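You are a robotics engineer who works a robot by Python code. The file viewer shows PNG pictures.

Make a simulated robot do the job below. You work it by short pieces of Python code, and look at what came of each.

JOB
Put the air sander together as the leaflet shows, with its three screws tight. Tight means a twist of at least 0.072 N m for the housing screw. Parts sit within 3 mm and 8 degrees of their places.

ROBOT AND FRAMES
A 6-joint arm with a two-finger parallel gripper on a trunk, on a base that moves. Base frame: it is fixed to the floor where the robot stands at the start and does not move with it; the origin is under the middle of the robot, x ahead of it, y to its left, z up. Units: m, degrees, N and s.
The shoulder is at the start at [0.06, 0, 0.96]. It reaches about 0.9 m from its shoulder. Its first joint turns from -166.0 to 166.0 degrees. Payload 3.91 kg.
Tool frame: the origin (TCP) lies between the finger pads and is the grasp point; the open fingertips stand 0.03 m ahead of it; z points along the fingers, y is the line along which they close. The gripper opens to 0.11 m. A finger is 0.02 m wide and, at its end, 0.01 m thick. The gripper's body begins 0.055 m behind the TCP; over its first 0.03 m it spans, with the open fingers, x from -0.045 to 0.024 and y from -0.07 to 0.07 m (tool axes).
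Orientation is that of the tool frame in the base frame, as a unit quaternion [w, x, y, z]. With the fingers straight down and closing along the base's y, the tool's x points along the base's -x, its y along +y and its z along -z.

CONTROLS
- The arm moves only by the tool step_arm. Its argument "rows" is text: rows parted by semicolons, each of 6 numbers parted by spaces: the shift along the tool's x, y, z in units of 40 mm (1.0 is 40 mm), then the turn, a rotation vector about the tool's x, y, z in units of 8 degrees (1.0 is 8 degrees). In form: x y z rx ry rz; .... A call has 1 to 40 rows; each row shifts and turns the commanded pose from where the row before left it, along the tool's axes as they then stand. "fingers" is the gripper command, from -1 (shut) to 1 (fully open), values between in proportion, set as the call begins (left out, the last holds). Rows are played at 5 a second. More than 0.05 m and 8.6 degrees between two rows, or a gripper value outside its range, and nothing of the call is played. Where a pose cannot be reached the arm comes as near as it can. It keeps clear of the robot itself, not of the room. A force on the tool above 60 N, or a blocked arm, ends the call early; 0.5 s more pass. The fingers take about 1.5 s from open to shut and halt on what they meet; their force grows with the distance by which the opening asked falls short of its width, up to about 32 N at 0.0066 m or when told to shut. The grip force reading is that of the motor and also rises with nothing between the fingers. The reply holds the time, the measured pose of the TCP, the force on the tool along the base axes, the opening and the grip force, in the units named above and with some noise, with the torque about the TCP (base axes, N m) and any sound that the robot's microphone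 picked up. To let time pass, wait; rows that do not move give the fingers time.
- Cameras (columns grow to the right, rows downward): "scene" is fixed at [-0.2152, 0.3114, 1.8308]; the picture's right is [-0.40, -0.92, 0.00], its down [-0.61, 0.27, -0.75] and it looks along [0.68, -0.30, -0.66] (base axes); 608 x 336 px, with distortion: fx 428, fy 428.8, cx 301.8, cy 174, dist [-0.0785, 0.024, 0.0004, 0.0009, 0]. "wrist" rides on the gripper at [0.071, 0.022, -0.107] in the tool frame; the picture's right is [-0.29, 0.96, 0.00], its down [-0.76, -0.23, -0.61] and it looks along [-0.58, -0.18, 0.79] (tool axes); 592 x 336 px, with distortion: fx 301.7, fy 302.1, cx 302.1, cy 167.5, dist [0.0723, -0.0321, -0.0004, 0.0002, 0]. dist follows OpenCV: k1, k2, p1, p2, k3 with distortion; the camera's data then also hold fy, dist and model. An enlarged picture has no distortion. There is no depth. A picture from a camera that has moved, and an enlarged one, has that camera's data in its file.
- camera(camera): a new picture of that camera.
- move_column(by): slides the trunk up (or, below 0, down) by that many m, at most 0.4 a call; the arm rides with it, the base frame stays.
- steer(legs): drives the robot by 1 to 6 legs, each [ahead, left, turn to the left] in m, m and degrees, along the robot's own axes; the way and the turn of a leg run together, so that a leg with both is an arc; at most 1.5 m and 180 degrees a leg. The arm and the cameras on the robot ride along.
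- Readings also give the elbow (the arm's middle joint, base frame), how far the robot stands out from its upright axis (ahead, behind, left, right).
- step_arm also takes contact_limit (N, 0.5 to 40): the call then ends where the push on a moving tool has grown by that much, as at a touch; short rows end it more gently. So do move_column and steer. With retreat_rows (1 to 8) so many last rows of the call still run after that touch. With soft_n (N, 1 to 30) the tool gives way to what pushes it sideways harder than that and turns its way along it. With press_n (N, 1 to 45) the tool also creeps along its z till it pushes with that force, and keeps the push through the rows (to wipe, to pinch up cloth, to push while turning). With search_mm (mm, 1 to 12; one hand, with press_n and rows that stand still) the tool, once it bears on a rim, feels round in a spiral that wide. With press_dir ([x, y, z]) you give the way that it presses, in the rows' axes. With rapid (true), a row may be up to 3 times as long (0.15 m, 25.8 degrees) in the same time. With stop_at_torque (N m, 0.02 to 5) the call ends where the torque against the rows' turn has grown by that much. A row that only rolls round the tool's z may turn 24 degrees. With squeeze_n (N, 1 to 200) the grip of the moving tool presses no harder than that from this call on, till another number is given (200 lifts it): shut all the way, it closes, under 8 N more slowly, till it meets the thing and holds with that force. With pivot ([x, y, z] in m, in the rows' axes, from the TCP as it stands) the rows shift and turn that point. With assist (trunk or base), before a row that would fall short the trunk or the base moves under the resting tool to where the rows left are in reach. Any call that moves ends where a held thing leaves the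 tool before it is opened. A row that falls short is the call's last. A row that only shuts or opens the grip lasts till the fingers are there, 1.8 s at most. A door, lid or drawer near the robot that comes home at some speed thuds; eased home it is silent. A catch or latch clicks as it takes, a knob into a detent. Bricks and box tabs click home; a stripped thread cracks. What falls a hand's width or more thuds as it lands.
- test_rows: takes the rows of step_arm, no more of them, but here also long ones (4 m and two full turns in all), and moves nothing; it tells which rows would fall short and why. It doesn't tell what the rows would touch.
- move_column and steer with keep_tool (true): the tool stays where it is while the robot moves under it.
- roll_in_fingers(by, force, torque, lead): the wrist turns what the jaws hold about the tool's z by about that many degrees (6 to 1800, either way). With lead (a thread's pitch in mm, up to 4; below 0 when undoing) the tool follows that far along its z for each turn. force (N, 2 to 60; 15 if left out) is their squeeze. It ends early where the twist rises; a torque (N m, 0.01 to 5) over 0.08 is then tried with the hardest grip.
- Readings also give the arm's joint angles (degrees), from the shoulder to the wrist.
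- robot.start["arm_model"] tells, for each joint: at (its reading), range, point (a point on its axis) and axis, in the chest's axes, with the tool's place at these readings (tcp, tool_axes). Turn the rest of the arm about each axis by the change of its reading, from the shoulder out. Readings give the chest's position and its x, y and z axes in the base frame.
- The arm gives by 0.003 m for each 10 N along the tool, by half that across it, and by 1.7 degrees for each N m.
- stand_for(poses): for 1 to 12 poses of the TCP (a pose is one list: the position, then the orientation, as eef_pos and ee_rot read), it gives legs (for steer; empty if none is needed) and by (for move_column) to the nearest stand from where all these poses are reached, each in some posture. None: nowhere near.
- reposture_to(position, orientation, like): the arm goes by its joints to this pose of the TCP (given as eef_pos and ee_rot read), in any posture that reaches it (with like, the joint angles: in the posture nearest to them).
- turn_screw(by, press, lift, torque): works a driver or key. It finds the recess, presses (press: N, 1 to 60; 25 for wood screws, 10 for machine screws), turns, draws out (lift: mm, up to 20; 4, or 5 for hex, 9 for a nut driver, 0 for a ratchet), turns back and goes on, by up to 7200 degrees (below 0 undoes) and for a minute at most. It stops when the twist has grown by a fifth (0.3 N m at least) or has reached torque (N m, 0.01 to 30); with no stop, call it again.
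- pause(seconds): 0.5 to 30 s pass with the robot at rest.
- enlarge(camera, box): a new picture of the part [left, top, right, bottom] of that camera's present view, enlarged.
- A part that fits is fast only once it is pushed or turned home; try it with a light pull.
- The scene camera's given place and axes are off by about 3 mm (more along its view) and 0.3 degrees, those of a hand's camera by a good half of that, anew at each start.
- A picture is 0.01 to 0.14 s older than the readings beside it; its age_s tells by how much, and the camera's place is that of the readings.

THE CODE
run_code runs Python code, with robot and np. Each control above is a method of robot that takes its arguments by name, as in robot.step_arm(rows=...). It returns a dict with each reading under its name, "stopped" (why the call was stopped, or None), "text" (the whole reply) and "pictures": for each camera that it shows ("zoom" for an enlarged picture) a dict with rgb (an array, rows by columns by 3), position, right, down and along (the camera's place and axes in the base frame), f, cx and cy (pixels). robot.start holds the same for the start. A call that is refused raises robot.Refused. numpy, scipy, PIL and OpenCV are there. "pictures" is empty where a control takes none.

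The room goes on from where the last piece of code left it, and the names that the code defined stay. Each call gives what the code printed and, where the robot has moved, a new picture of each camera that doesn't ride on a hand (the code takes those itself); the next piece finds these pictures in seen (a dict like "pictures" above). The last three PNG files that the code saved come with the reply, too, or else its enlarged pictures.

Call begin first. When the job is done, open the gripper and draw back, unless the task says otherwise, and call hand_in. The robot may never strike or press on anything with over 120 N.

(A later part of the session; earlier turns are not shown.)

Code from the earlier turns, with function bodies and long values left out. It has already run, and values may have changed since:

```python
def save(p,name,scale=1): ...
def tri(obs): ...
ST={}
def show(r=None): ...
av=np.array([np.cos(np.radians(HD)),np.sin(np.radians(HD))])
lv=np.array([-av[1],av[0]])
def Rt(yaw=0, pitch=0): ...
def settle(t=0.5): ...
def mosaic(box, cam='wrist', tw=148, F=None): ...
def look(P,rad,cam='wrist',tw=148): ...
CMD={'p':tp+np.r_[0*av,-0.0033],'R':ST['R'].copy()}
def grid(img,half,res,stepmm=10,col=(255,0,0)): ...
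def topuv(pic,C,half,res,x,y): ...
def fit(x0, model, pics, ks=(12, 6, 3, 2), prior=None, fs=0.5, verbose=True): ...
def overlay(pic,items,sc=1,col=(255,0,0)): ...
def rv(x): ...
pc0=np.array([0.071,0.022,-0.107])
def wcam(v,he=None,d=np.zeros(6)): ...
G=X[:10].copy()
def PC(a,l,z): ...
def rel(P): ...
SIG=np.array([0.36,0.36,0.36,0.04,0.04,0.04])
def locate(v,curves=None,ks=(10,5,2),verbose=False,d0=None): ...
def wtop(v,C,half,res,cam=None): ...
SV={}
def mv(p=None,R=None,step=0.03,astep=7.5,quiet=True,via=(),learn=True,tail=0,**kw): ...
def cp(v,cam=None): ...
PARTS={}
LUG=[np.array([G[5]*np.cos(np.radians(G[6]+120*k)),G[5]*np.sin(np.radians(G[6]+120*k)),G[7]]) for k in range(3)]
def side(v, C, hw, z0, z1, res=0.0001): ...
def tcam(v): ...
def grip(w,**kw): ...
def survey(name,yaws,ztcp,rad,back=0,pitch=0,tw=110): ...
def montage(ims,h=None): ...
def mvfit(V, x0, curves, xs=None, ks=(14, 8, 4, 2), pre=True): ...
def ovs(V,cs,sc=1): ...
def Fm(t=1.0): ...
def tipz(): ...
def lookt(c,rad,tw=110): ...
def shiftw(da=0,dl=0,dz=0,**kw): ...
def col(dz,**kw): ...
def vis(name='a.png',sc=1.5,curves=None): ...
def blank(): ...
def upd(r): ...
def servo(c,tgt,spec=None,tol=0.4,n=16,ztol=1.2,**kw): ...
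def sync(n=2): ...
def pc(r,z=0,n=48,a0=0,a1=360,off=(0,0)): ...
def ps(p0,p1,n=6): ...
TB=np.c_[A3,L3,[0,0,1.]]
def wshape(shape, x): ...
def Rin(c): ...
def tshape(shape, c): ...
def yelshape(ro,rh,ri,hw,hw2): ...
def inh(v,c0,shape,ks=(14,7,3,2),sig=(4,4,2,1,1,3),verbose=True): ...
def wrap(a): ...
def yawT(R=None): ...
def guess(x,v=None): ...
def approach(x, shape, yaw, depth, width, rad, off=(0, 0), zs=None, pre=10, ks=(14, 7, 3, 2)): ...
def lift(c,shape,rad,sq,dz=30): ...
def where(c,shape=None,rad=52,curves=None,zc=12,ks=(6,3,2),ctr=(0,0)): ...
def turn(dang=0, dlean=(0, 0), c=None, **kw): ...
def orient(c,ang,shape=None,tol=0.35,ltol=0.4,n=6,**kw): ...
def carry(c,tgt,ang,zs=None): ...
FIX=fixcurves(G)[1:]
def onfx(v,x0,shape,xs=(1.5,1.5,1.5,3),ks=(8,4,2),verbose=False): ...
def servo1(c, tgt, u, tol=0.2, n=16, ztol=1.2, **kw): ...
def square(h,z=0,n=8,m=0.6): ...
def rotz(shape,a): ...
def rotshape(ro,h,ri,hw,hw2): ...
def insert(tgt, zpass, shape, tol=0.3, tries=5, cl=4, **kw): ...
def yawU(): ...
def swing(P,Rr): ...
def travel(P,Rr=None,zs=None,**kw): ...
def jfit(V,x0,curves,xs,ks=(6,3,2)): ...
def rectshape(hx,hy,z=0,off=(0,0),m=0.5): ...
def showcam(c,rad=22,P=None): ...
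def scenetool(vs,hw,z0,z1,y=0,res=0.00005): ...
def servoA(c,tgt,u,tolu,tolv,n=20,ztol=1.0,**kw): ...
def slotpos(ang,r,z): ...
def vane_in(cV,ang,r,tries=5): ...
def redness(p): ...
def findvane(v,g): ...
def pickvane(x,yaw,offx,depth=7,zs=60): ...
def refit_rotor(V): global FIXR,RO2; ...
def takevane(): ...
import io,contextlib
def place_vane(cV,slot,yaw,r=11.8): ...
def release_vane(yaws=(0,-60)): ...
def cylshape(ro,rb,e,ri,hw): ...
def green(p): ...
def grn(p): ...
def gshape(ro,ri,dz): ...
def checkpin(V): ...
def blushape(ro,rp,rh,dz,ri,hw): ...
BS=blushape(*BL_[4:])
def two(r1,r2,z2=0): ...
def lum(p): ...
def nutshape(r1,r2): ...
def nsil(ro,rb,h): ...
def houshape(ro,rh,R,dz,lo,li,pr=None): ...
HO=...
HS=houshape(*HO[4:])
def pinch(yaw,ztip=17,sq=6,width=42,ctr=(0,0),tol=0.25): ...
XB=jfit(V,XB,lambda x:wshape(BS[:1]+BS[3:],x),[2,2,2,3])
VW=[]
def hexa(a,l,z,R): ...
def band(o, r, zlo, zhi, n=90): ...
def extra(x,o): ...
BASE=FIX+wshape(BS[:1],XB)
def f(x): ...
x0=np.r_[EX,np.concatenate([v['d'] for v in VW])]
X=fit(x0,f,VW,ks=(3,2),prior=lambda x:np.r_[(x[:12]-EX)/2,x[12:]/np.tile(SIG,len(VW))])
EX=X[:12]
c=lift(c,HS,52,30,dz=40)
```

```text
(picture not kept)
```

```python
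def houshape(ro,H,lo,dl,li,di,rh):
    s=[pc(ro,H-0.45,64),pc(rh,H,20)]
    for k in range(3):
        t=np.radians(120*k); o=(40.755*np.cos(t),40.755*np.sin(t)); s+=[pc(lo,dl,24,120*k-125,120*k+125,off=o),pc(li,di,16,off=o)]
    return s
vh=ST['v']; VH=SV['hous']
def f(x):
    sh=houshape(*x[:7]); out=[(0,tcam(vh),*s) for s in tshape(sh,x[7:13])]
    for i,v in enumerate(VH): out+=[(i+1,wcam(v,d=x[17+6*i:23+6*i]),*s) for s in wshape(sh,x[13:17])]
    return out
x0=np.r_[29.2,54.3,7.35,-0.35,3.55,0,3.6, c[:2],c[2]+54.1,c[3:],HO[:2],HO[2]-54.1,HO[3],np.concatenate([v['d'] for v in VH])]
sg=np.r_[1,2,1,0.1,0.3,0.02,0.3, 2,2,2,1,1,2, 2,2,2,2,np.tile(SIG,3)]; xm=x0.copy(); xm[17:]=0
X=fit(x0,f,[vh]+VH,ks=(4,3,2,1.5),prior=lambda x:(x-xm)/sg); print(X[:7],X[7:13],X[13:17]); HS=houshape(*X[:7]); c=X[7:13].copy(); HH=X[1]
im=overlay(vh,[m for m in f(X) if m[0]==0],2); save(montage([im[400:800,380:780],im[0:400,1650:2050],im[1150:1550,1100:1500]]),'a.png')
```

```text
fit n 429 of 816 med 0.10 inl 1.00
[29.2297 53.7407  7.4416 -0.33    3.5534 -0.0007  3.5418] [   0.2095    0.1969   60.3509    0.0127    0.273  -179.7669] [  52.4492 -351.7814  -53.051    44.9004]
at 1168 s; pictures: a.png
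```

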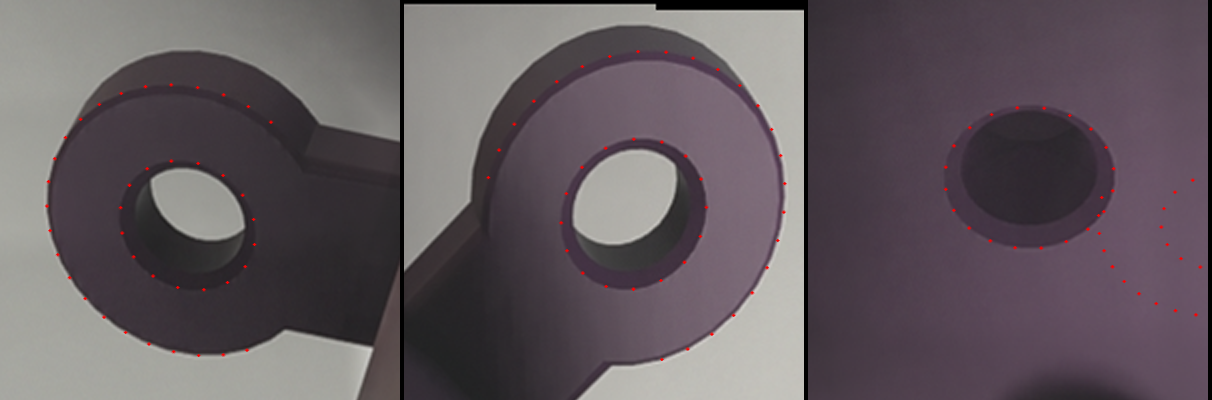

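```python
def refs(): return FIX+extra(EX,rel(ST['p']+ST['R']@pc0))
_where=where
def where(c,shape=None,**kw):
    if kw.get('curves') is refs:
        kw=dict(kw); kw['curves']=refs()
    return _where(c,shape,**kw)
KW=dict(zc=10,curves=refs,rad=75,ks=(3,2))
HANG=G[6]+120
carry(c,[0,0,70],HANG,zs=145); w=where(c,HS,**KW); orient(ST['c'],HANG,HS,tol=0.2,ltol=0.3,**KW)
w=ST['w']; shiftw(-w[0],-w[1],49-w[2],contact_limit=3,step=0.004); w=where(ST['c'],HS,**KW); vis(sc=1.0,curves=refs())
```

```text
part [ 1.69 -0.87 70.23] ang 89.64 lean [-0.13  0.28] c [   0.22    0.18   60.38    0.      0.27 -179.77] d [-0.1  0.5  0.4] F [ 0.2  0.6 -0.9]
part [-0.11 -0.37 70.29] ang 89.84 lean [ 0.17 -0.2 ] c [   0.22    0.18   60.41    0.      0.27 -179.76] d [ 0.3 -0.  -0.2] F [-0.1 -0.1 -1.4]
part [ 0.33 -0.08 49.31] ang 89.83 lean [ 0.17 -0.15] c [   0.22    0.19   60.37   -0.      0.27 -179.77] d [ 0.1  0.9 -0.1] F [ 0.2 -0.2 -1. ]
at 1178 s; pictures: scene, a.png
```

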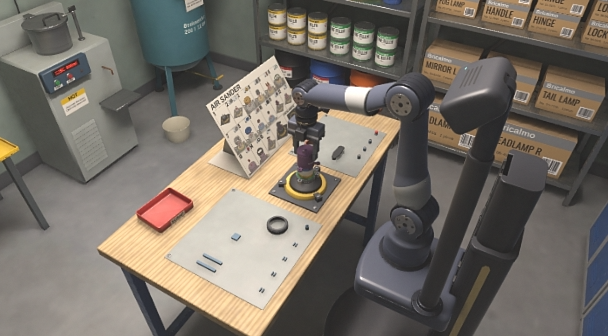

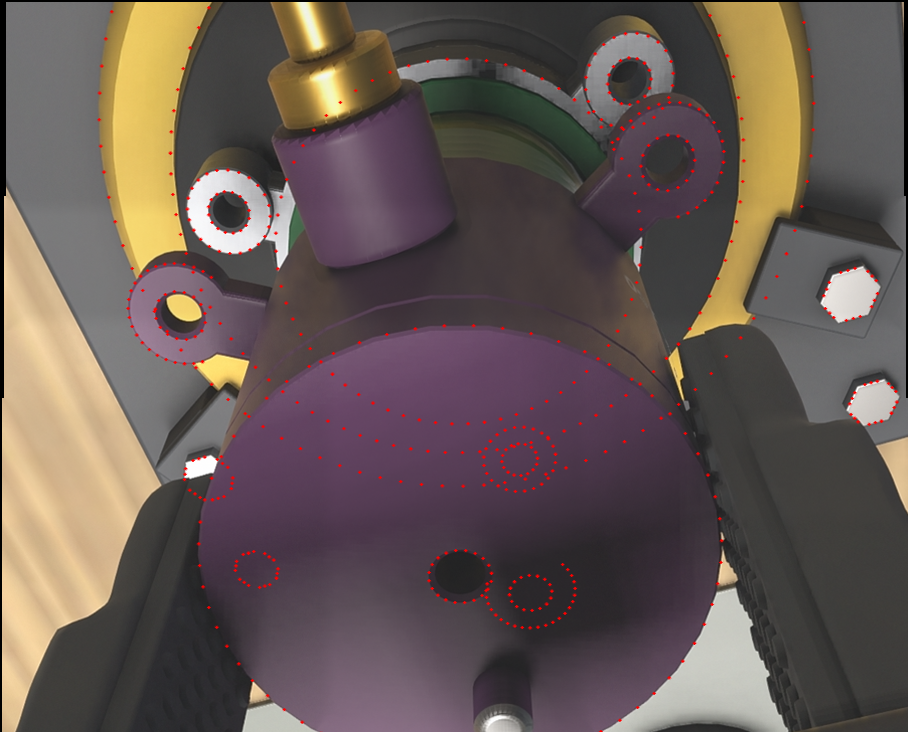

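```python
w=insert(np.array([0,-0.05,48]),30,HS,tol=0.3,cl=5,**KW)
if w[2]<31:
    r=col(14-w[2],contact_limit=5); w=where(ST['c'],HS,**KW)
vis(sc=1.0,curves=refs())
```

```text
part [-0.27 -0.49 47.82] ang 89.87 lean [ 0.23 -0.2 ] c [   0.21    0.2    60.38   -0.01    0.26 -179.76] d [-0.1  0.2 -0.1] F [-0.1  0.3 -1.1]
part [-0.01  0.34 47.1 ] ang 89.88 lean [ 0.09 -0.25] c [   0.23    0.2    60.36   -0.01    0.27 -179.76] d [-0.2  0.9  0.4] F [-0.3 -0.1 -1.3]
part [-0.73  0.05 47.37] ang 89.84 lean [ 0.24 -0.15] c [   0.22    0.19   60.38   -0.      0.27 -179.77] d [-0.4 -0.2 -0.5] F [ 0.1  0.  -1. ]
part [-0.36 -0.25 47.8 ] ang 89.85 lean [ 0.22 -0.15] c [   0.22    0.19   60.38   -0.01    0.26 -179.77] d [ 0.6  0.4 -0.8] F [ 0.1 -0.2 -1.4]
part [-0.31 -0.12 47.9 ] ang 89.88 lean [ 0.2  -0.15] c [   0.23    0.19   60.37   -0.      0.27 -179.75] d [ 0.5  0.2 -0.4] F [-0.4  0.2 -1.4]
part [-0.26  0.01 48.03] ang 89.88 lean [ 0.21 -0.16] c [   0.22    0.2    60.38   -0.01    0.26 -179.76] d [ 0.6  0.3 -0.4] F [-0.   0.3 -1.4]
part [ 0.18  0.16 30.07] ang 89.84 lean [ 0.23 -0.17] c [   0.22    0.19   60.35   -0.      0.25 -179.78] d [-0.2 -0.2  0.7] F [-0.1  0.2 -1. ]
part [ 0.07  0.14 14.1 ] ang 89.85 lean [ 0.25 -0.23] c [   0.23    0.19   60.35   -0.      0.25 -179.77] d [1.2 1.4 0.4] F [ 0.3  0.3 -0.8]
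at 1189 s; pictures: scene, a.png
```

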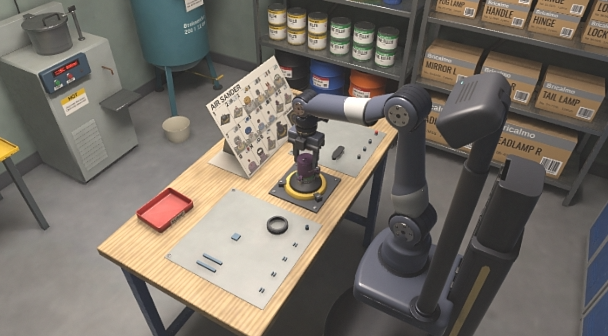

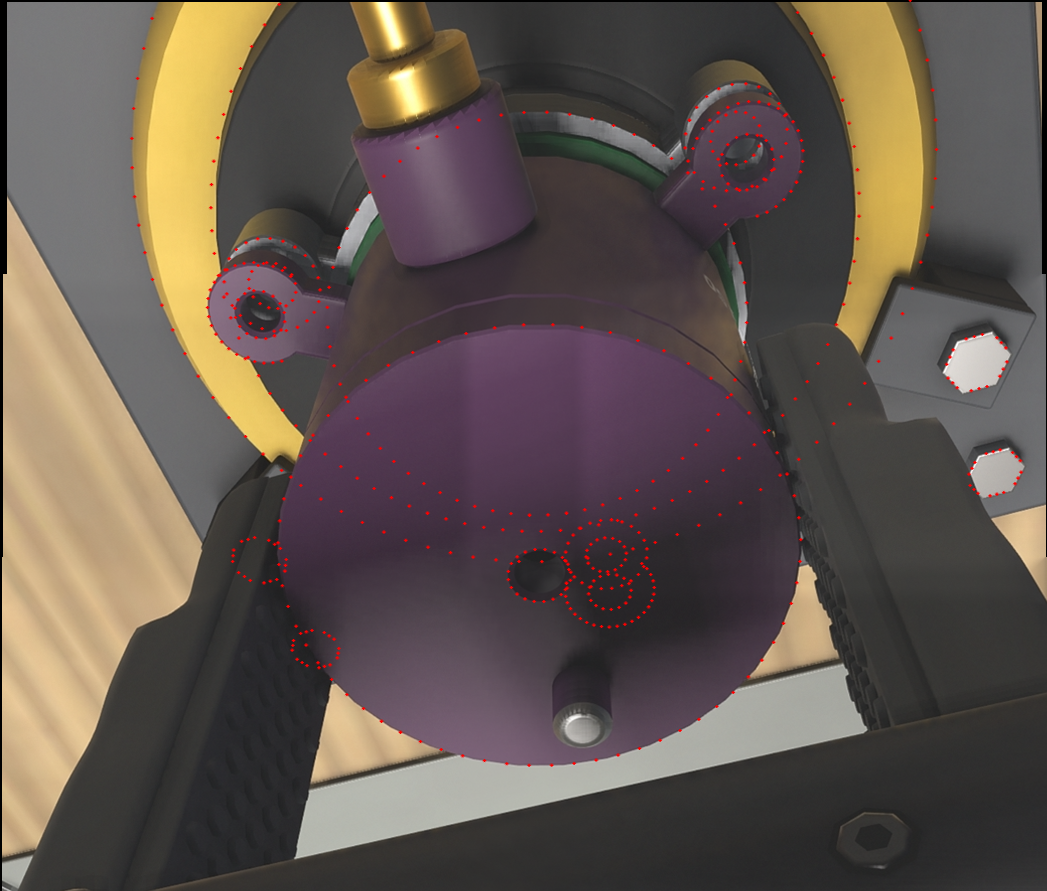

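```python
def refs(): return FIX[:1]+extra(EX,rel(ST['p']+ST['R']@pc0))
KW=dict(zc=0,curves=refs,rad=85,ks=(3,2))
r=col(-8,contact_limit=5); w=where(ST['c'],HS,**KW)
```

```text
>> ['stopped: the force on the tool changed by as much as was asked; the commanded pose is now the measured one']
STOP the force on the tool changed by as much as was asked; the commanded pose is now the measured one
part [0.36 0.44 9.32] ang 89.87 lean [ 0.16 -0.09] c [   0.31    0.17   60.33    0.03    0.36 -179.75] d [-0.2  0.6 -0.2] F [ 0.   0.2 -1.2]
at 1191 s; pictures: scene, 3609_zoom.png, 3610_zoom.png, 3611_zoom.png
```

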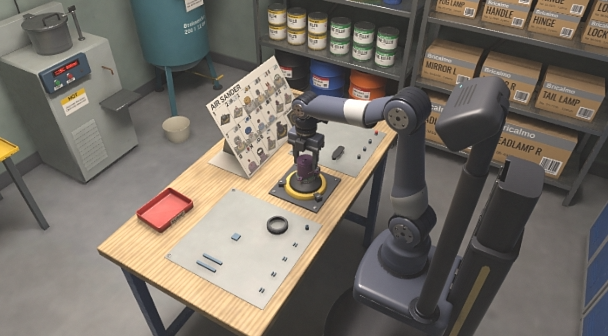

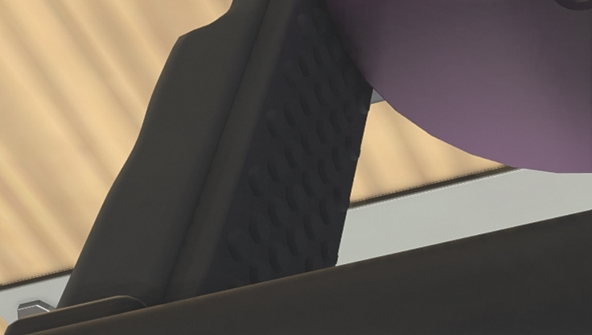

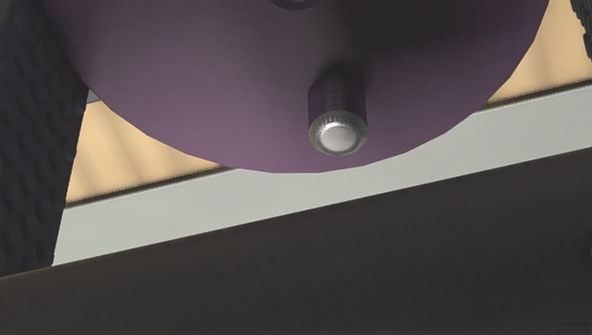

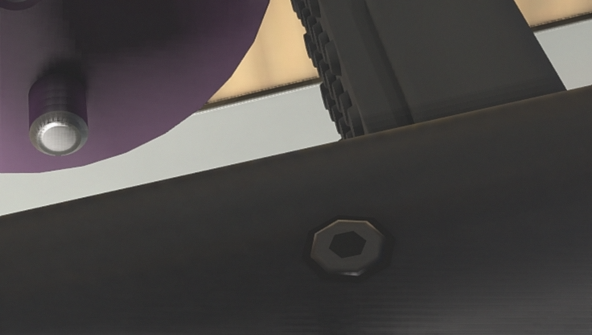

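```python
shiftw(0,0,2); w=where(ST['c'],HS,**KW)
w=servo(ST['c'],[0,0,9.6],HS,tol=0.2,ztol=0.6,n=25,**KW)
blank()
```

```text
part [-0.22  0.21 11.26] ang 89.90 lean [ 0.14 -0.12] c [   0.3     0.16   60.34    0.03    0.37 -179.75] d [0.3 0.2 0.9] F [ 0.3 -0.1 -1.5]
part [ 0.27 -0.3   9.83] ang 89.88 lean [ 0.11 -0.06] c [   0.3     0.17   60.33    0.03    0.36 -179.74] d [-0.5  0.4  0.5] F [-0.3  0.3 -1.3]
part [ 0.26 -0.23  9.93] ang 89.88 lean [ 0.13 -0.05] c [   0.31    0.17   60.33    0.03    0.36 -179.74] d [-0.5  0.5  0.5] F [-0.  -0.  -1.2]
part [ 0.25 -0.15  9.45] ang 89.88 lean [ 0.13 -0.06] c [   0.31    0.17   60.33    0.02    0.36 -179.74] d [-0.4  0.4  0.5] F [ 0.3  0.4 -1.4]
part [0.75 0.2  9.11] ang 89.86 lean [ 0.28 -0.03] c [   0.31    0.17   60.31    0.03    0.36 -179.76] d [0.4 0.1 0.6] F [-0.7 -0.4 -0.6]
part [-0.06 -0.08  9.33] ang 89.93 lean [ 0.08 -0.18] c [   0.31    0.16   60.32    0.04    0.36 -179.75] d [ 0.7 -0.2  0.6] F [ 0.2  0.2 -1.1]
at 1198 s; pictures: scene
```

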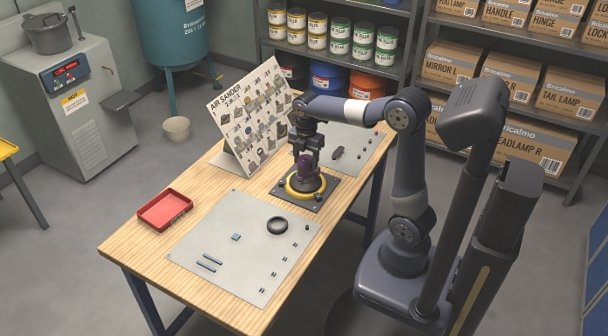

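```python
grip(72); col(45); grip(110); sync()
def locate2(v): return locate(v,FIX[:1]+extra(EX,rel(v['position'])))
VL=[]
for k in range(3):
    L=LUG[k]; ang=np.degrees(np.arctan2(L[1],L[0])); y=wrap(ang+180)
    Rr=Rt(y,-16); cam=PC(L[0]*1.03,L[1]*1.03,235); travel(cam-Rr@pc0,Rr,zs=120); settle()
    v=mosaic([170,0,440,185]); locate2(v); v2=look(PC(L[0],L[1],9),0.012,tw=99); v2['C']=wcam(v2,d=v['d']); VL.append((v,v2)); print(rel(v['C']['o']))
XH=jfit([v for v,_ in VL],[0,0,9.1,HANG,0,0],lambda x:wshape(HS,x),[2,2,2,2,1,1],ks=(4,3,2)); print(XH)
save(montage([grid(wtop(v2,PC(L[0],L[1],9.1),0.01,0.00004),0.01,0.00004,5) for (v,v2),L in zip(VL,LUG)]),'a.png')
```

```text
[ 36.663  -21.6014 236.1646]
[  0.8179  43.3103 236.4912]
[-36.1919 -20.7069 236.9984]
fit n 298 of 612 med 0.16 inl 0.91
[ 0.3069  0.0043  8.9938 89.8282  0.0162  0.032 ]
at 1219 s; pictures: scene, a.png
```

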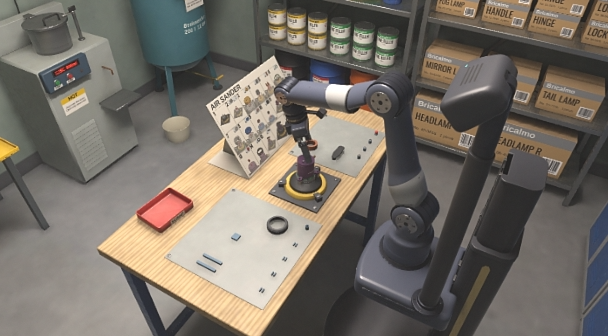

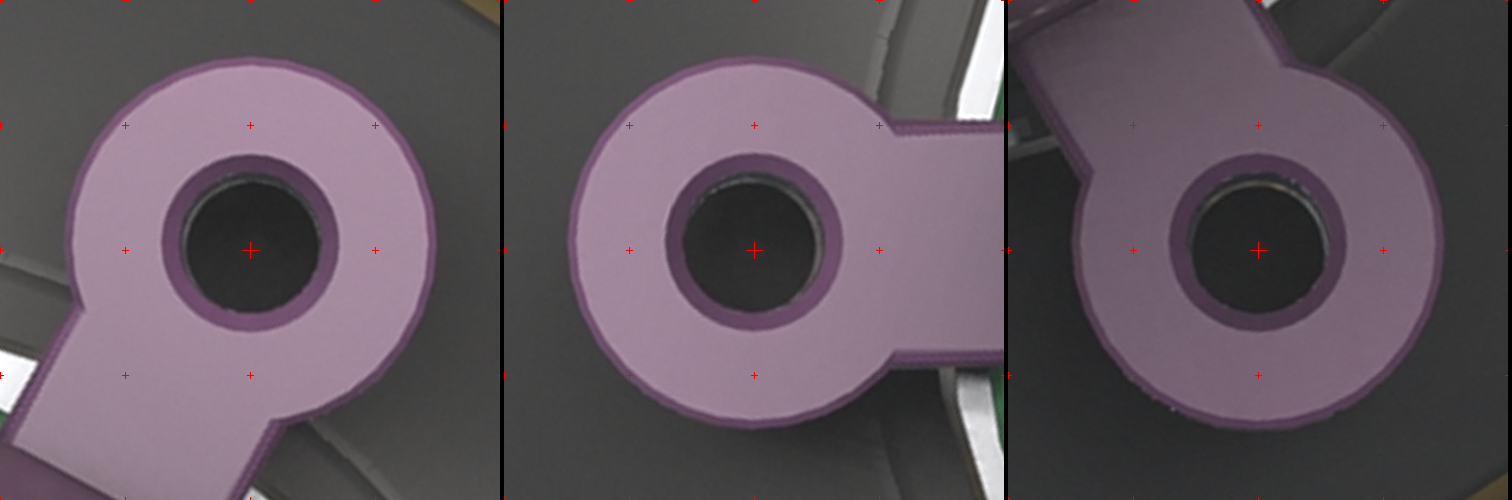

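```python
upd(robot.move_column(by=-0.0-(ST['r']['chest position'][2]-0.96),keep_tool=True)); sync()
PARTS['s1']=np.array([-103,-229,-38.]); V=survey('s1',[-70,0,70],55,16)
A=montage([grid(wtop(v,PC(*PARTS['s1']),0.016,0.00007),0.016,0.00007,5) for v in V])
Rr=Rt(-90,35); travel(PC(*PARTS['s1'])-Rr[:,2]*0.065,Rr,zs=60); settle(); v=look(PC(-103,-229,-45),0.02,tw=99); SV['s1'].append(v)
save(A,'a.png'); save(side(v,PC(-103,-229,0),14,-66,-26,0.00005),'b.png')
```

```text
at 1239 s; pictures: scene, a.png, b.png
```

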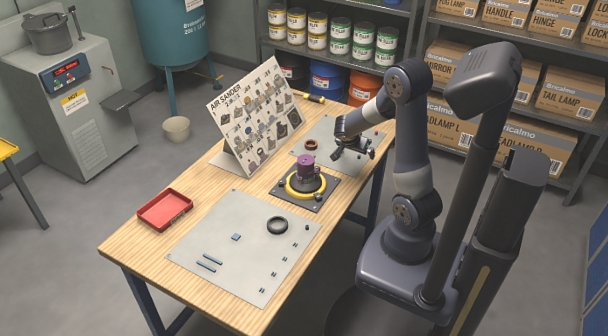

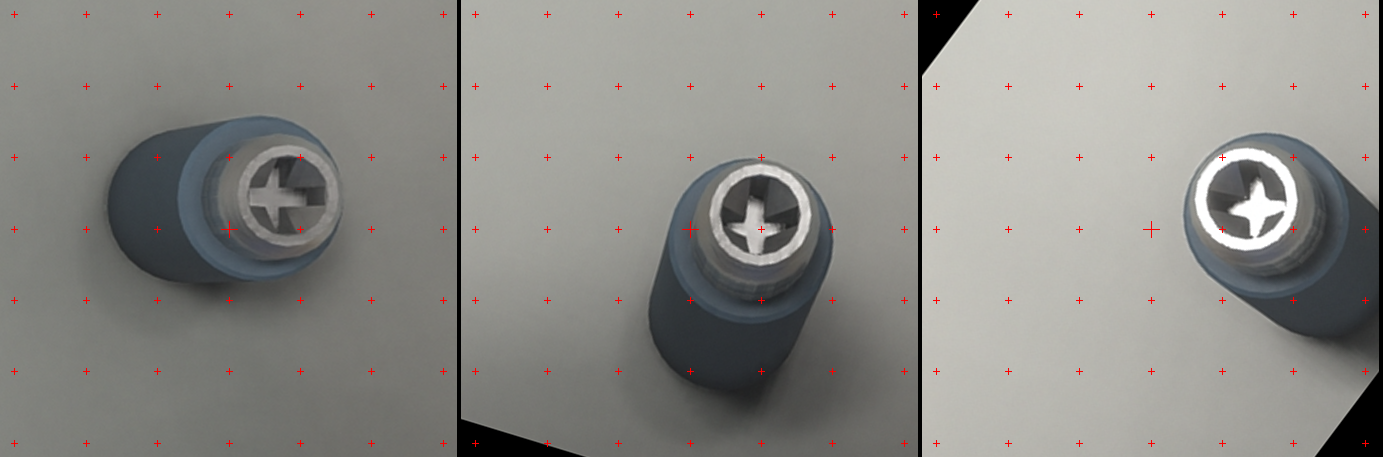

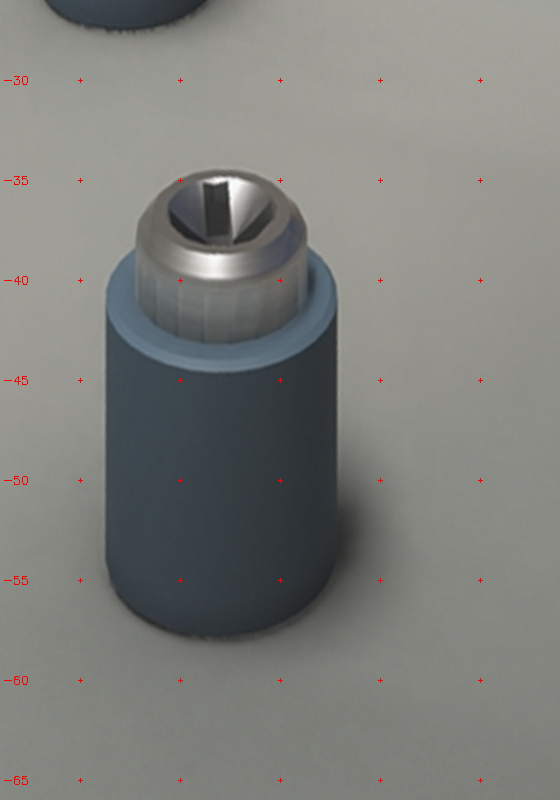

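```python
def scrshape(r1,r2,rh,dz): return [pc(r1,0,28),pc(r2,0,24),pc(rh,dz,36)]
for v in SV['s1']: v.pop('C',None)
P,e=tri([topuv(cp(v),PC(*PARTS['s1']),0.016,0.00007,x,y) for v,(x,y) in zip(SV['s1'],[(290,196),(760-461,214),(1246-922,199)])]); print(rel(P),e)
S1=mvfit(SV['s1'],np.r_[rel(P),3.5,2.7,5.8,-4.6],lambda x:wshape(scrshape(*x[3:]),np.r_[x[:3],0]),ks=(10,6,3,2)); SS=scrshape(*S1[3:])
save(ovs(SV['s1'],wshape(SS,np.r_[S1[:3],0]),1)[:,:],'a.png')
save(side(SV['s1'][3],PC(*S1[:2],0),10,-66,-34,0.00004),'b.png')
travel(PC(-103,-120,120),Rt(0,0),zs=120)
r=upd(robot.steer(legs=[[0,-0.16,0]])); sync(); print(ST['r']['robot x, y, heading'],rel(ST['p']))
```

```text
[-100.4231 -234.6057  -41.0368] [0.00019125069276362157, 0.00025783912252750214, 0.0003351533147327176]
fit n 290 of 352 med 0.13 inl 0.99
[-100.64 -234.59  -40.2     3.58    2.82    6.02   -4.31] view shifts [[0.1, -0.3, 0.1], [0.4, -0.1, 0.2], [-0.5, 0.1, -0.1], [-0.1, 0.3, -0.3]]
[0.4754, -0.4982, 36.6] [-104.307  -278.2407  120.5276]
at 1245 s; pictures: scene, b.png
```

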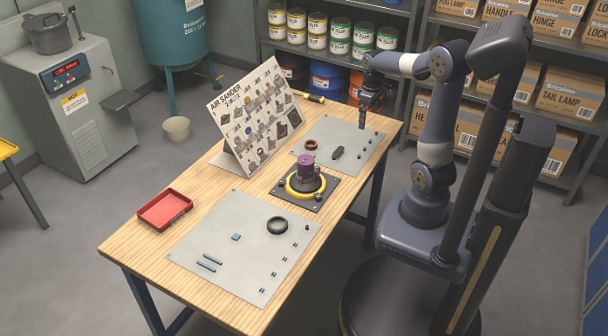

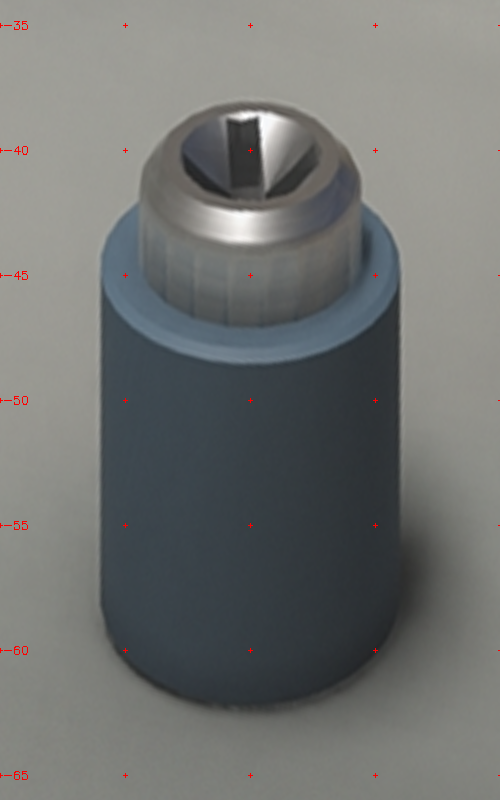

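```python
SOFF=-6.5
def findscrew(v,g,shape=None,ks=(20,12,6,3,2)):
    return inh(v,g,shape or SS,ks=ks,sig=(3,3,0.2,0.05,0.05,0.05))
def goscrew(x,depth=2.4):
    grip(18); Rr=Rt(0,0); x=np.r_[x[:3],0]
    travel(PC(x[0],x[1],x[2]+30.7-depth+10)-Rr@np.array([SOFF,0,0])/1000,Rr,zs=100); settle()
    v=lookt(guess(x)[:3],16); c=findscrew(v,guess(x,v)); print(c.round(2)); save(overlay(v,v['items'],1.5),'b.png')
    tgt=np.array([SOFF,0.2,30.7-depth])
    for k in range(12):
        d=c[:3]-tgt
        if k and abs(d[1])<0.35 and abs(d[0])<0.45 and abs(d[2])<0.6: break
        if np.linalg.norm(d[:2])>4.5: raise Exception('odd')
        p1=CMD['p']+CMD['R']@(d*(1 if k==0 else 0.5))/1000
        mv(p1,via=[(p1+[0,0,0.003],CMD['R'])],learn=False,step=0.005); settle()
        v=lookt(tgt,16); g=np.r_[tgt,0,0,c[5]]; g[2]=guess(x,v)[2]
        c=findscrew(v,g,ks=(14,8,4,2)); print(c.round(2))
    save(overlay(v,v['items'],1.5),'a.png'); return c
c=goscrew(S1)
```

```text
fit n 56 of 88 med 0.25 inl 0.96
[  -4.81    0.32   38.3    -0.      0.   -179.81]
fit n 48 of 88 med 0.33 inl 0.90
[  -6.02   -0.16   28.96   -0.      0.   -179.81]
fit n 38 of 88 med 0.22 inl 0.95
[  -6.8    -0.1    28.68   -0.     -0.   -179.81]
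at 1253 s; pictures: scene, b.png, a.png
```

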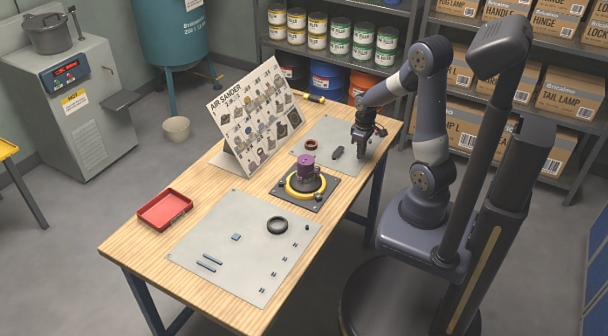

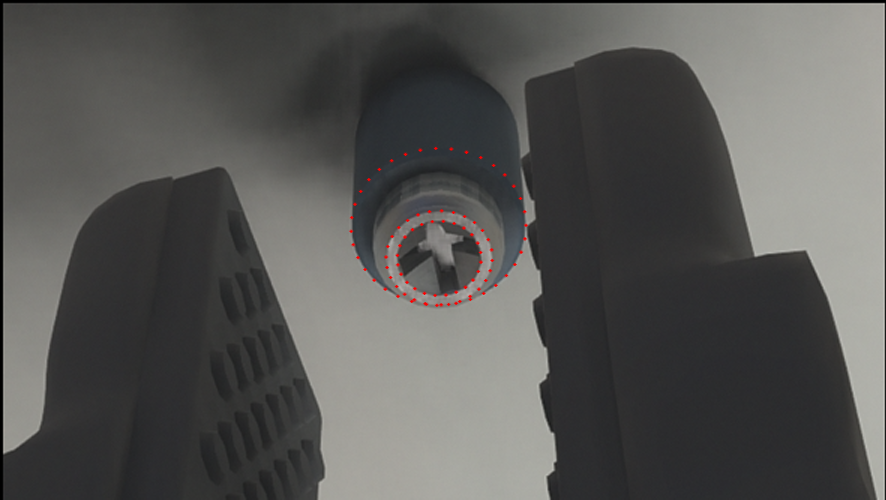

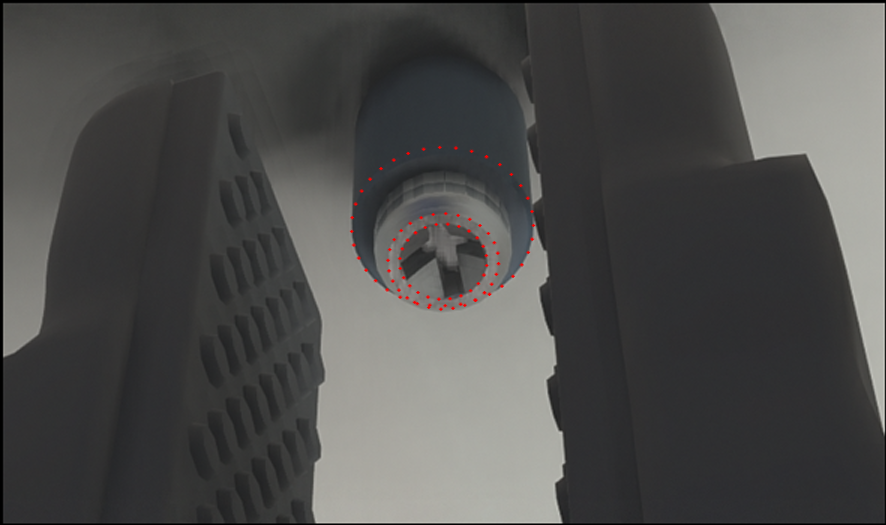

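```python
def takescrew():
    grip(9.8,squeeze_n=200); print(Fm(0.5),ST['r']['grip_width']); z0=tipz()[2]
    r=col(-5,contact_limit=3); F=Fm(); print(z0,F,tipz())
    if F[2]<0.8: r=mv(tail=4,press_n=2); print(Fm(),tipz())
    grip(0); print(Fm()); show()
    col(18,contact_limit=8); shiftw(0,0,25); settle(); show()
def showscrew():
    vs=showcam([0,0,30],P=PC(-20,-290,90)); im=scenetool(vs,18,15,50); v=lookt([SOFF,0,36],12)
    save(montage([im,v]),'a.png'); return im,v
takescrew(); im,v=showscrew()
```

```text
[-0.29  0.   -0.06] 0.0097
>> ['stopped: the force on the tool changed by as much as was asked; the commanded pose is now the measured one']
STOP the force on the tool changed by as much as was asked; the commanded pose is now the measured one
-42.09584576034195 [0.8  0.08 1.  ] [-106.4388 -234.4093  -44.4223]
[-0.13 -0.12  0.88]
p [ 0.8347 -0.3977  0.8465] yaw 36.98 tilt [ 0.04 -0.11] F [0.6, -0.2, 0.1] M [-0.01, 0.02, 0.02] w 0.0081 gf 31.8 stop None
p [ 0.8332 -0.3981  0.8884] yaw 36.98 tilt [ 0.04 -0.11] F [0.0, -0.4, -0.7] M [0.02, -0.03, -0.02] w 0.0081 gf 32.4 stop None
at 1266 s; pictures: scene, a.png
```

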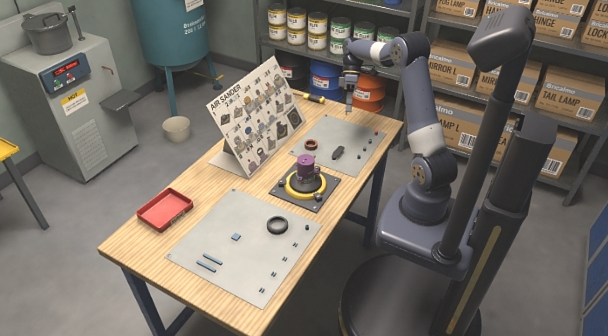

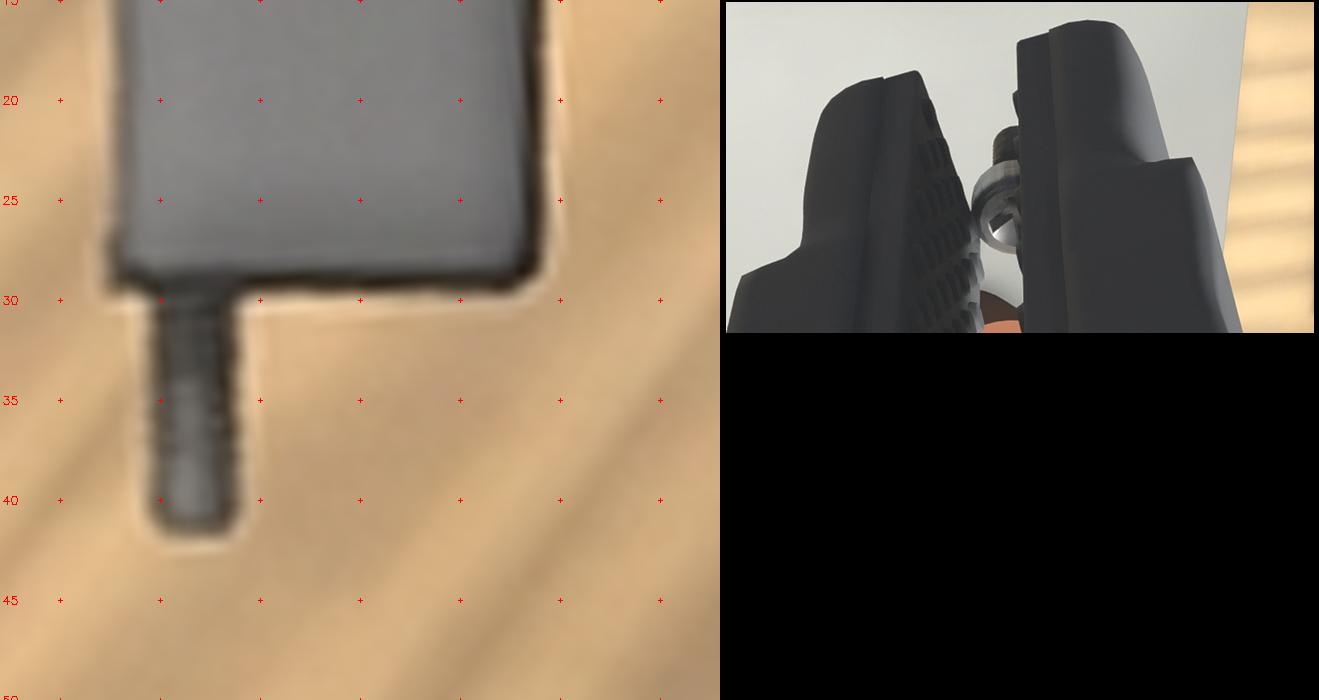

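```python
mv(CMD['p']+[0,0,0.05],Rt(29,0))
def lugpos(k):
    t=np.radians(XH[3]+120*(k-1)); h=XH[:2]+40.755*np.array([np.cos(t),np.sin(t)]); return (h+LUG[k][:2])/2
LANG=[-30.2,89.8,209.8]
def _where(c,shape=None,rad=52,curves=None,zc=12,ks=(6,3,2),ctr=(0,0),box=None,tw=148):
    settle(); v=look(PC(ctr[0],ctr[1],zc),rad/1000,tw=tw) if box is None else mosaic(box,tw=tw); P,Rr=locate(v,curves or FIX)
    c=np.r_[c,0,0,0][:6]
    if shape is not None: c=inh(v,c,shape,ks=ks,verbose=False)
    else: v['items']=[]
    ST['v']=v; ST['c']=c
    w=rel(P+Rr@np.array(c[:3])/1000); M=TB.T@Rr@Rin(c); ang=np.degrees(np.arctan2(M[1,0],M[0,0])); tl=np.degrees(M[:2,2])
    wc=rel(CMD['p']+CMD['R']@np.array(c[:3])/1000); F=TB.T@np.array(ST['r'].get('mean force'))
    print('part',w.round(2),'ang %.2f'%ang,'lean',tl.round(2),*(['c',np.round(c,2)] if shape is not None else []),'d',v['d'][:3].round(1),'F',F.round(1)); ST['w']=w; ST['wc']=wc; ST['ang']=ang; ST['lean']=tl; ST['F']=F
    return w
def refs(): return FIX[:1]+extra(EX,rel(ST['p']+ST['R']@pc0))+wshape(HS,XH)
KW=dict(curves=refs,box=[150,20,445,210],tw=155)
k=2; LP=lugpos(k); cS=np.array([-6.68,0.22,42.5,0,0,0])
carry(cS,[*LP,70],LANG[k],zs=130); w=where(cS,**KW); orient(cS,LANG[k],None,tol=0.8,ltol=0.3,**KW); w=ST['w']
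shiftw(LP[0]-w[0],LP[1]-w[1],0); shiftw(0,0,12-w[2],contact_limit=3,step=0.005); w=where(cS,**KW); vis(curves=refs(),sc=1.1)
```

```text
part [-34.28 -20.65  70.03] ang -150.26 lean [-0.05 -0.2 ] d [-0.8 -0.   0.6] F [-0.2 -0.1 -0.3]
part [-36.52 -20.63  12.89] ang -150.26 lean [-0.09 -0.22] d [ 0.8 -0.   0. ] F [0.1 0.1 0. ]
at 1277 s; pictures: scene, a.png
```

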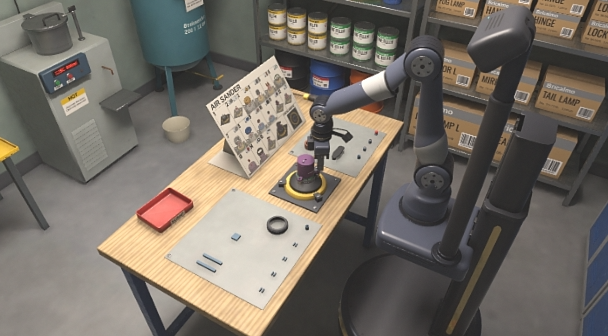

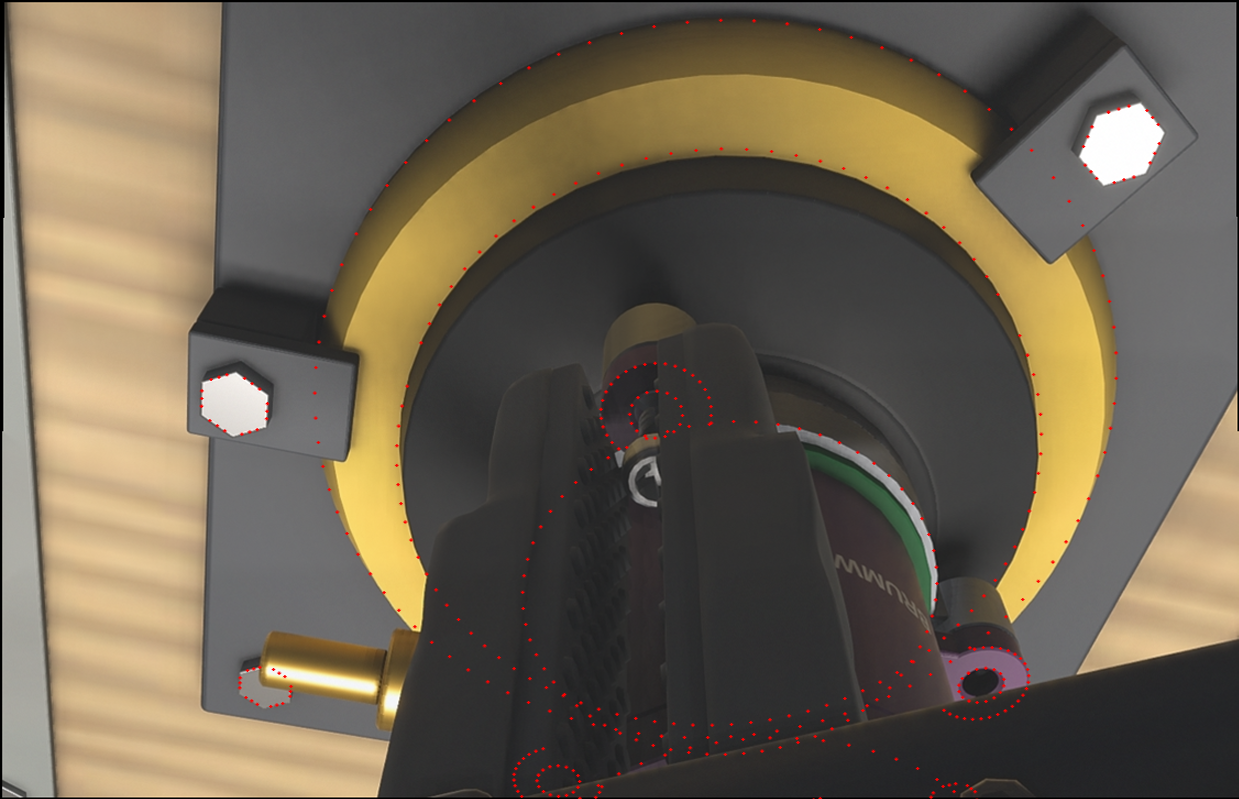

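```python
VW2=VW+[ST['v']]
def f(x): return [(i,wcam(v,d=x[12+6*i:18+6*i]),*s) for i,v in enumerate(VW2) for s in extra(x[:12],rel(v['position']))+(BASE if i<5 else FIX[:1]+wshape(HS,XH))]
x0=np.r_[EX,np.concatenate([v['d'] for v in VW2])]; x0[1]=-41
X=fit(x0,f,VW2,ks=(5,3,2),prior=lambda x:np.r_[(x[:12]-x0[:12])/2,x[12:]/np.tile(SIG,len(VW2))]); EX=X[:12]; print(EX)
w=where(cS,**KW)
w=servo(cS,[*LP,11.3],tol=0.35,**KW)
r=col(-13,contact_limit=3); w=where(cS,**KW); vis(curves=refs(),sc=1.0)
```

```text
fit n 1736 of 3324 med 0.12 inl 0.95
[ 57.4022 -40.2167 -34.8497  74.4813 -53.7196 -49.5546  84.4627 -31.0682   6.2375  79.4939 -49.9542   6.2494]
part [-36.41 -20.59  12.94] ang -150.26 lean [-0.11 -0.22] d [ 0.9  0.1 -0. ] F [-0.3  0.4 -0.4]
part [-35.99 -20.03  11.48] ang -150.26 lean [-0.09 -0.19] d [-0.   0.3  0.4] F [ 0.2  0.2 -0.3]
part [-34.49 -20.59  10.91] ang -150.31 lean [-0.1  -0.16] d [-0.2 -0.5  0.4] F [ 0.1 -0.2 -0.2]
part [-34.69 -20.11  11.77] ang -150.31 lean [-0.11 -0.21] d [0.1 0.4 0.2] F [-0.   0.1  0.2]
part [-34.88 -19.59  11.46] ang -150.31 lean [-0.11 -0.21] d [-0.4  0.6  0.8] F [-0.1  0.2  0.1]
part [-35.3  -20.38  11.34] ang -150.28 lean [-0.1 -0.2] d [0.7 0.  0.9] F [ 0.1 -0.1 -0.2]
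>> ['stopped: the force on the tool changed by as much as was asked; the commanded pose is now the measured one']
STOP the force on the tool changed by as much as was asked; the commanded pose is now the measured one
part [-35.49 -20.29   0.59] ang -150.27 lean [-0.06 -0.23] d [ 0.4 -0.5  0.7] F [1.6 0.1 1.6]
at 1285 s; pictures: scene, a.png
```

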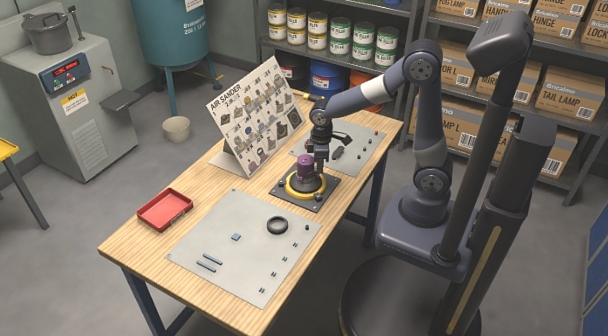

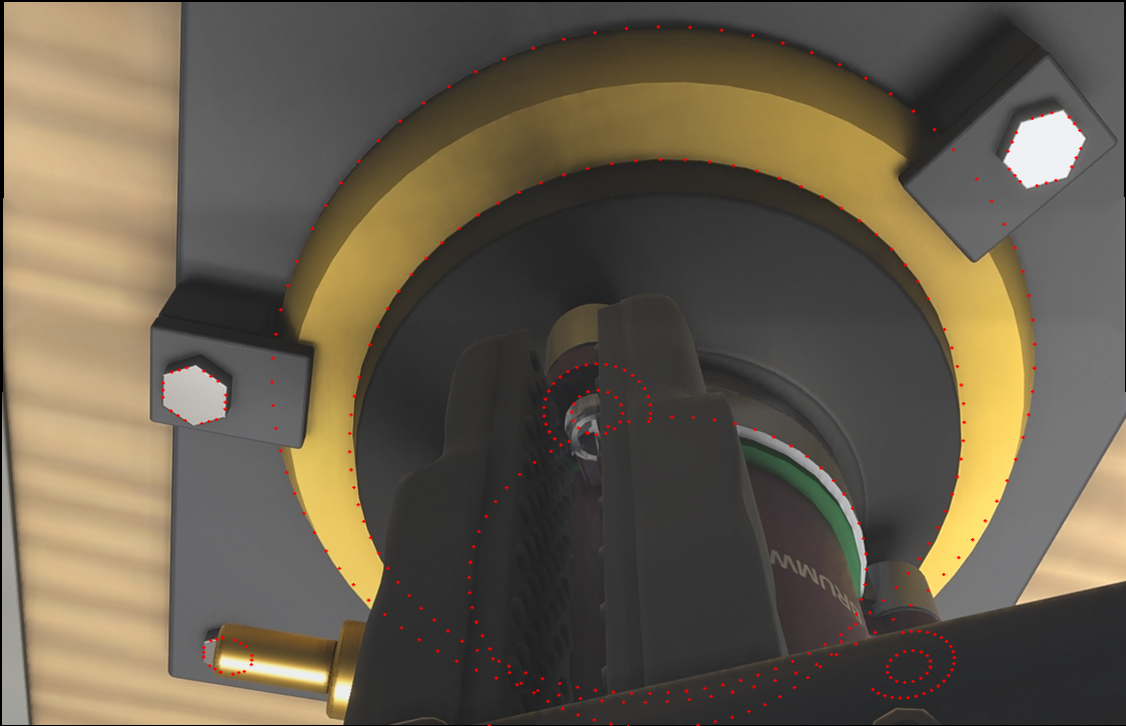

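```python
def arc(dang,dz=0,astep=7,**kw):
    # turn the hand about the screw's axis, by dang degrees (counterclockwise from above), rising dz mm
    piv=CMD['p']+CMD['R']@cS[:3]/1000; n=max(1,int(np.ceil(abs(dang)/astep))); way=[]
    for i in range(1,n+1):
        dR=rv([0,0,dang*i/n]); way.append((piv+dR@(CMD['p']-piv)+[0,0,dz*i/n/1000],dR@CMD['R']))
    return mv(way[-1][0],way[-1][1],via=way[:-1],learn=False,astep=8.4,**kw)
def twist(r=None):
    # moment on the tool about the screw's axis (up = resists tightening), and force in the bench frame
    r=r or ST['r']; F=np.array(r.get('mean force',r['wrist_force'])); M=np.array(r['moment']); d=ST['R']@cS[:3]/1000
    return (M-np.cross(d,np.array(r['wrist_force'])))[2],TB.T@F
def headfit(v,k,z0):
    LP=lugpos(k); sh=[pc(S1[3],0,28),pc(S1[4],0,24)]; x0=np.array([*LP,z0]); f=lambda x:[(0,v['C'],*s) for s in wshape(sh,np.r_[x,0])]
    x=fit(x0,f,[v],ks=(10,6,3,2),prior=lambda x:(x-x0)/[0.1,0.1,3],verbose=False); v['items']=f(x); return x
def headview(k,z0):
    w=where(cS,**KW); v=ST['v']; v2=look(PC(*lugpos(k),z0),0.01,tw=99); v2['C']=wcam(v2,d=v['d']); x=headfit(v2,k,z0); print('head',x.round(2))
    return x,wtop(v2,PC(*x),0.008,0.00005)
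r=arc(-28,press_n=3); print(twist(),ST['r']['grip_width'])
grip(18); sync(); arc(28,dz=1); x,im=headview(2,16.5); save(im,'a.png')
```

```text
(np.float64(0.03423205665606815), array([1.5023, 0.9966, 0.4   ])) 0.008
part [-35.77 -20.05   0.61] ang -150.41 lean [ 0.03 -0.01] d [ 0.1 -0.1 -0.2] F [-0.  -0.2  0.1]
head [-35.25 -20.24  15.75]
at 1289 s; pictures: scene, a.png
```

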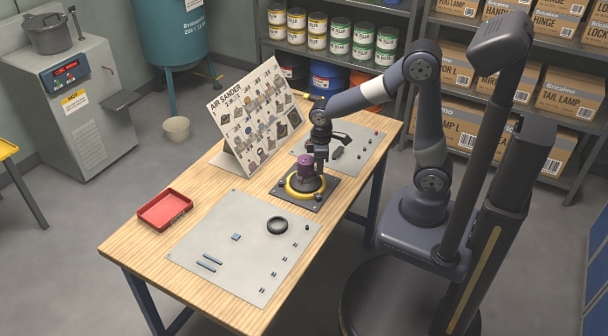

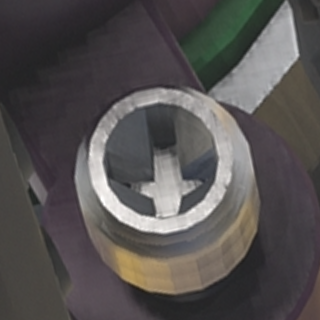

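```python
def quiet(fn,*a,**k):
    with contextlib.redirect_stdout(io.StringIO()): return fn(*a,**k)
def centre(k,zt):
    # open fingers at the middle angle; set the commanded pose so that on average the hand is on the screw's axis
    LP=lugpos(k); tgt=np.array([*LP,zt]); B=[]
    if abs(wrap(ST['ang']-LANG[k]))>1.2: arc(wrap(LANG[k]-ST['ang']))
    for i in range(3):
        if i or abs(wrap(ST['ang']-LANG[k]))>1.2: quiet(where,cS,**KW)
        B.append(ST['w']-ST['wc']); d=tgt-np.mean(B,0)-ST['wc']; p1=CMD['p']+np.r_[d[0]*av+d[1]*lv,d[2]]/1000
        mv(p1,via=[(p1+[0,0,0.003],CMD['R'])],learn=False)
def strokes(n,sq=10,push=0.8,lead=0.12,half=27,lim=0.075):
    log=[]; grip(13.5); arc(half)
    for i in range(n):
        grip(0,squeeze_n=sq); wd=ST['r']['grip_width']
        r=arc(-2*half,dz=-push,tail=2); t,F=twist(); log.append([t,*F,wd*1000])
        grip(13.5)
        if r['stopped']: print('stopped',r['stopped']); break
        arc(2*half if i<n-1 else half,dz=push-lead)
    grip(18); log=np.array(log); print('twist',log[:,0].round(2),'\nFz',log[:,3].round(1),'Flat',np.hypot(log[:,1],log[:,2]).round(1),'mean',log[:,1:3].mean(0).round(1),'w',log[:,4].round(1))
centre(2,x[2]-15.6); strokes(6); x,im=headview(2,x[2]-0.7); save(im,'a.png')
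```

```text
twist [ 0.01  0.01  0.03 -0.01  0.01  0.01] 
Fz [4.  1.4 3.8 1.  1.2 1.2] Flat [1.1 1.5 2.6 2.4 1.6 3.3] mean [-0.9  1.2] w [8.4 8.1 8.  8.4 8.4 8.3]
part [-35.37 -20.9   -0.08] ang -150.18 lean [-0.05  0.01] d [0.2 0.4 0.7] F [-0.  -0.2 -0.4]
head [-35.26 -20.21  15.1 ]
at 1327 s; pictures: scene, a.png
```

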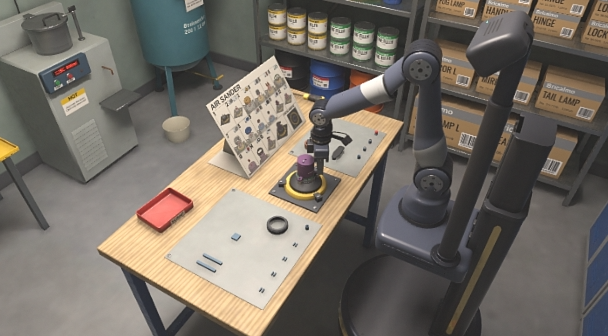

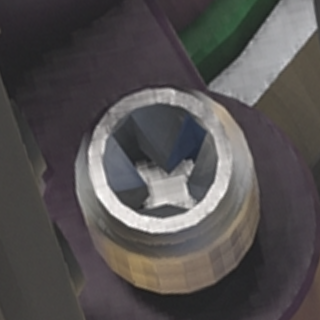

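```python
import inspect
blank()
```

```text
at 1327 s; pictures: none, as the robot has not moved
```

```python
print(x)
x,im=headview(2,15.1); centre(2,max(x[2]-15.6,-2.2)-0.4)
strokes(10)
x,im2=headview(2,14.0); save(montage([im,im2]),'a.png')
```

```text
[-35.2551 -20.2136  15.1008]
part [-35.32 -20.89  -0.11] ang -150.18 lean [-0.05  0.01] d [0.2 0.4 0.7] F [ 0.1 -0.4 -0.2]
head [-35.26 -20.2   15.07]
twist [-0.03  0.01 -0.01 -0.   -0.   -0.   -0.01 -0.03 -0.01  0.04] 
Fz [2.  4.2 4.2 1.4 1.2 0.9 1.4 0.9 1.1 1.3] Flat [1.4 2.2 1.3 1.3 1.2 2.8 1.5 1.6 1.6 1.8] mean [-0.7  0.6] w [8.5 8.4 8.5 7.8 8.3 8.4 8.5 8.3 8.1 8.5]
part [-34.55 -20.23  -1.23] ang -150.32 lean [ 0.25 -0.22] d [0.2 0.1 0.7] F [-0.   0.2 -0.2]
head [-35.25 -20.24  13.99]
at 1389 s; pictures: scene, a.png
```

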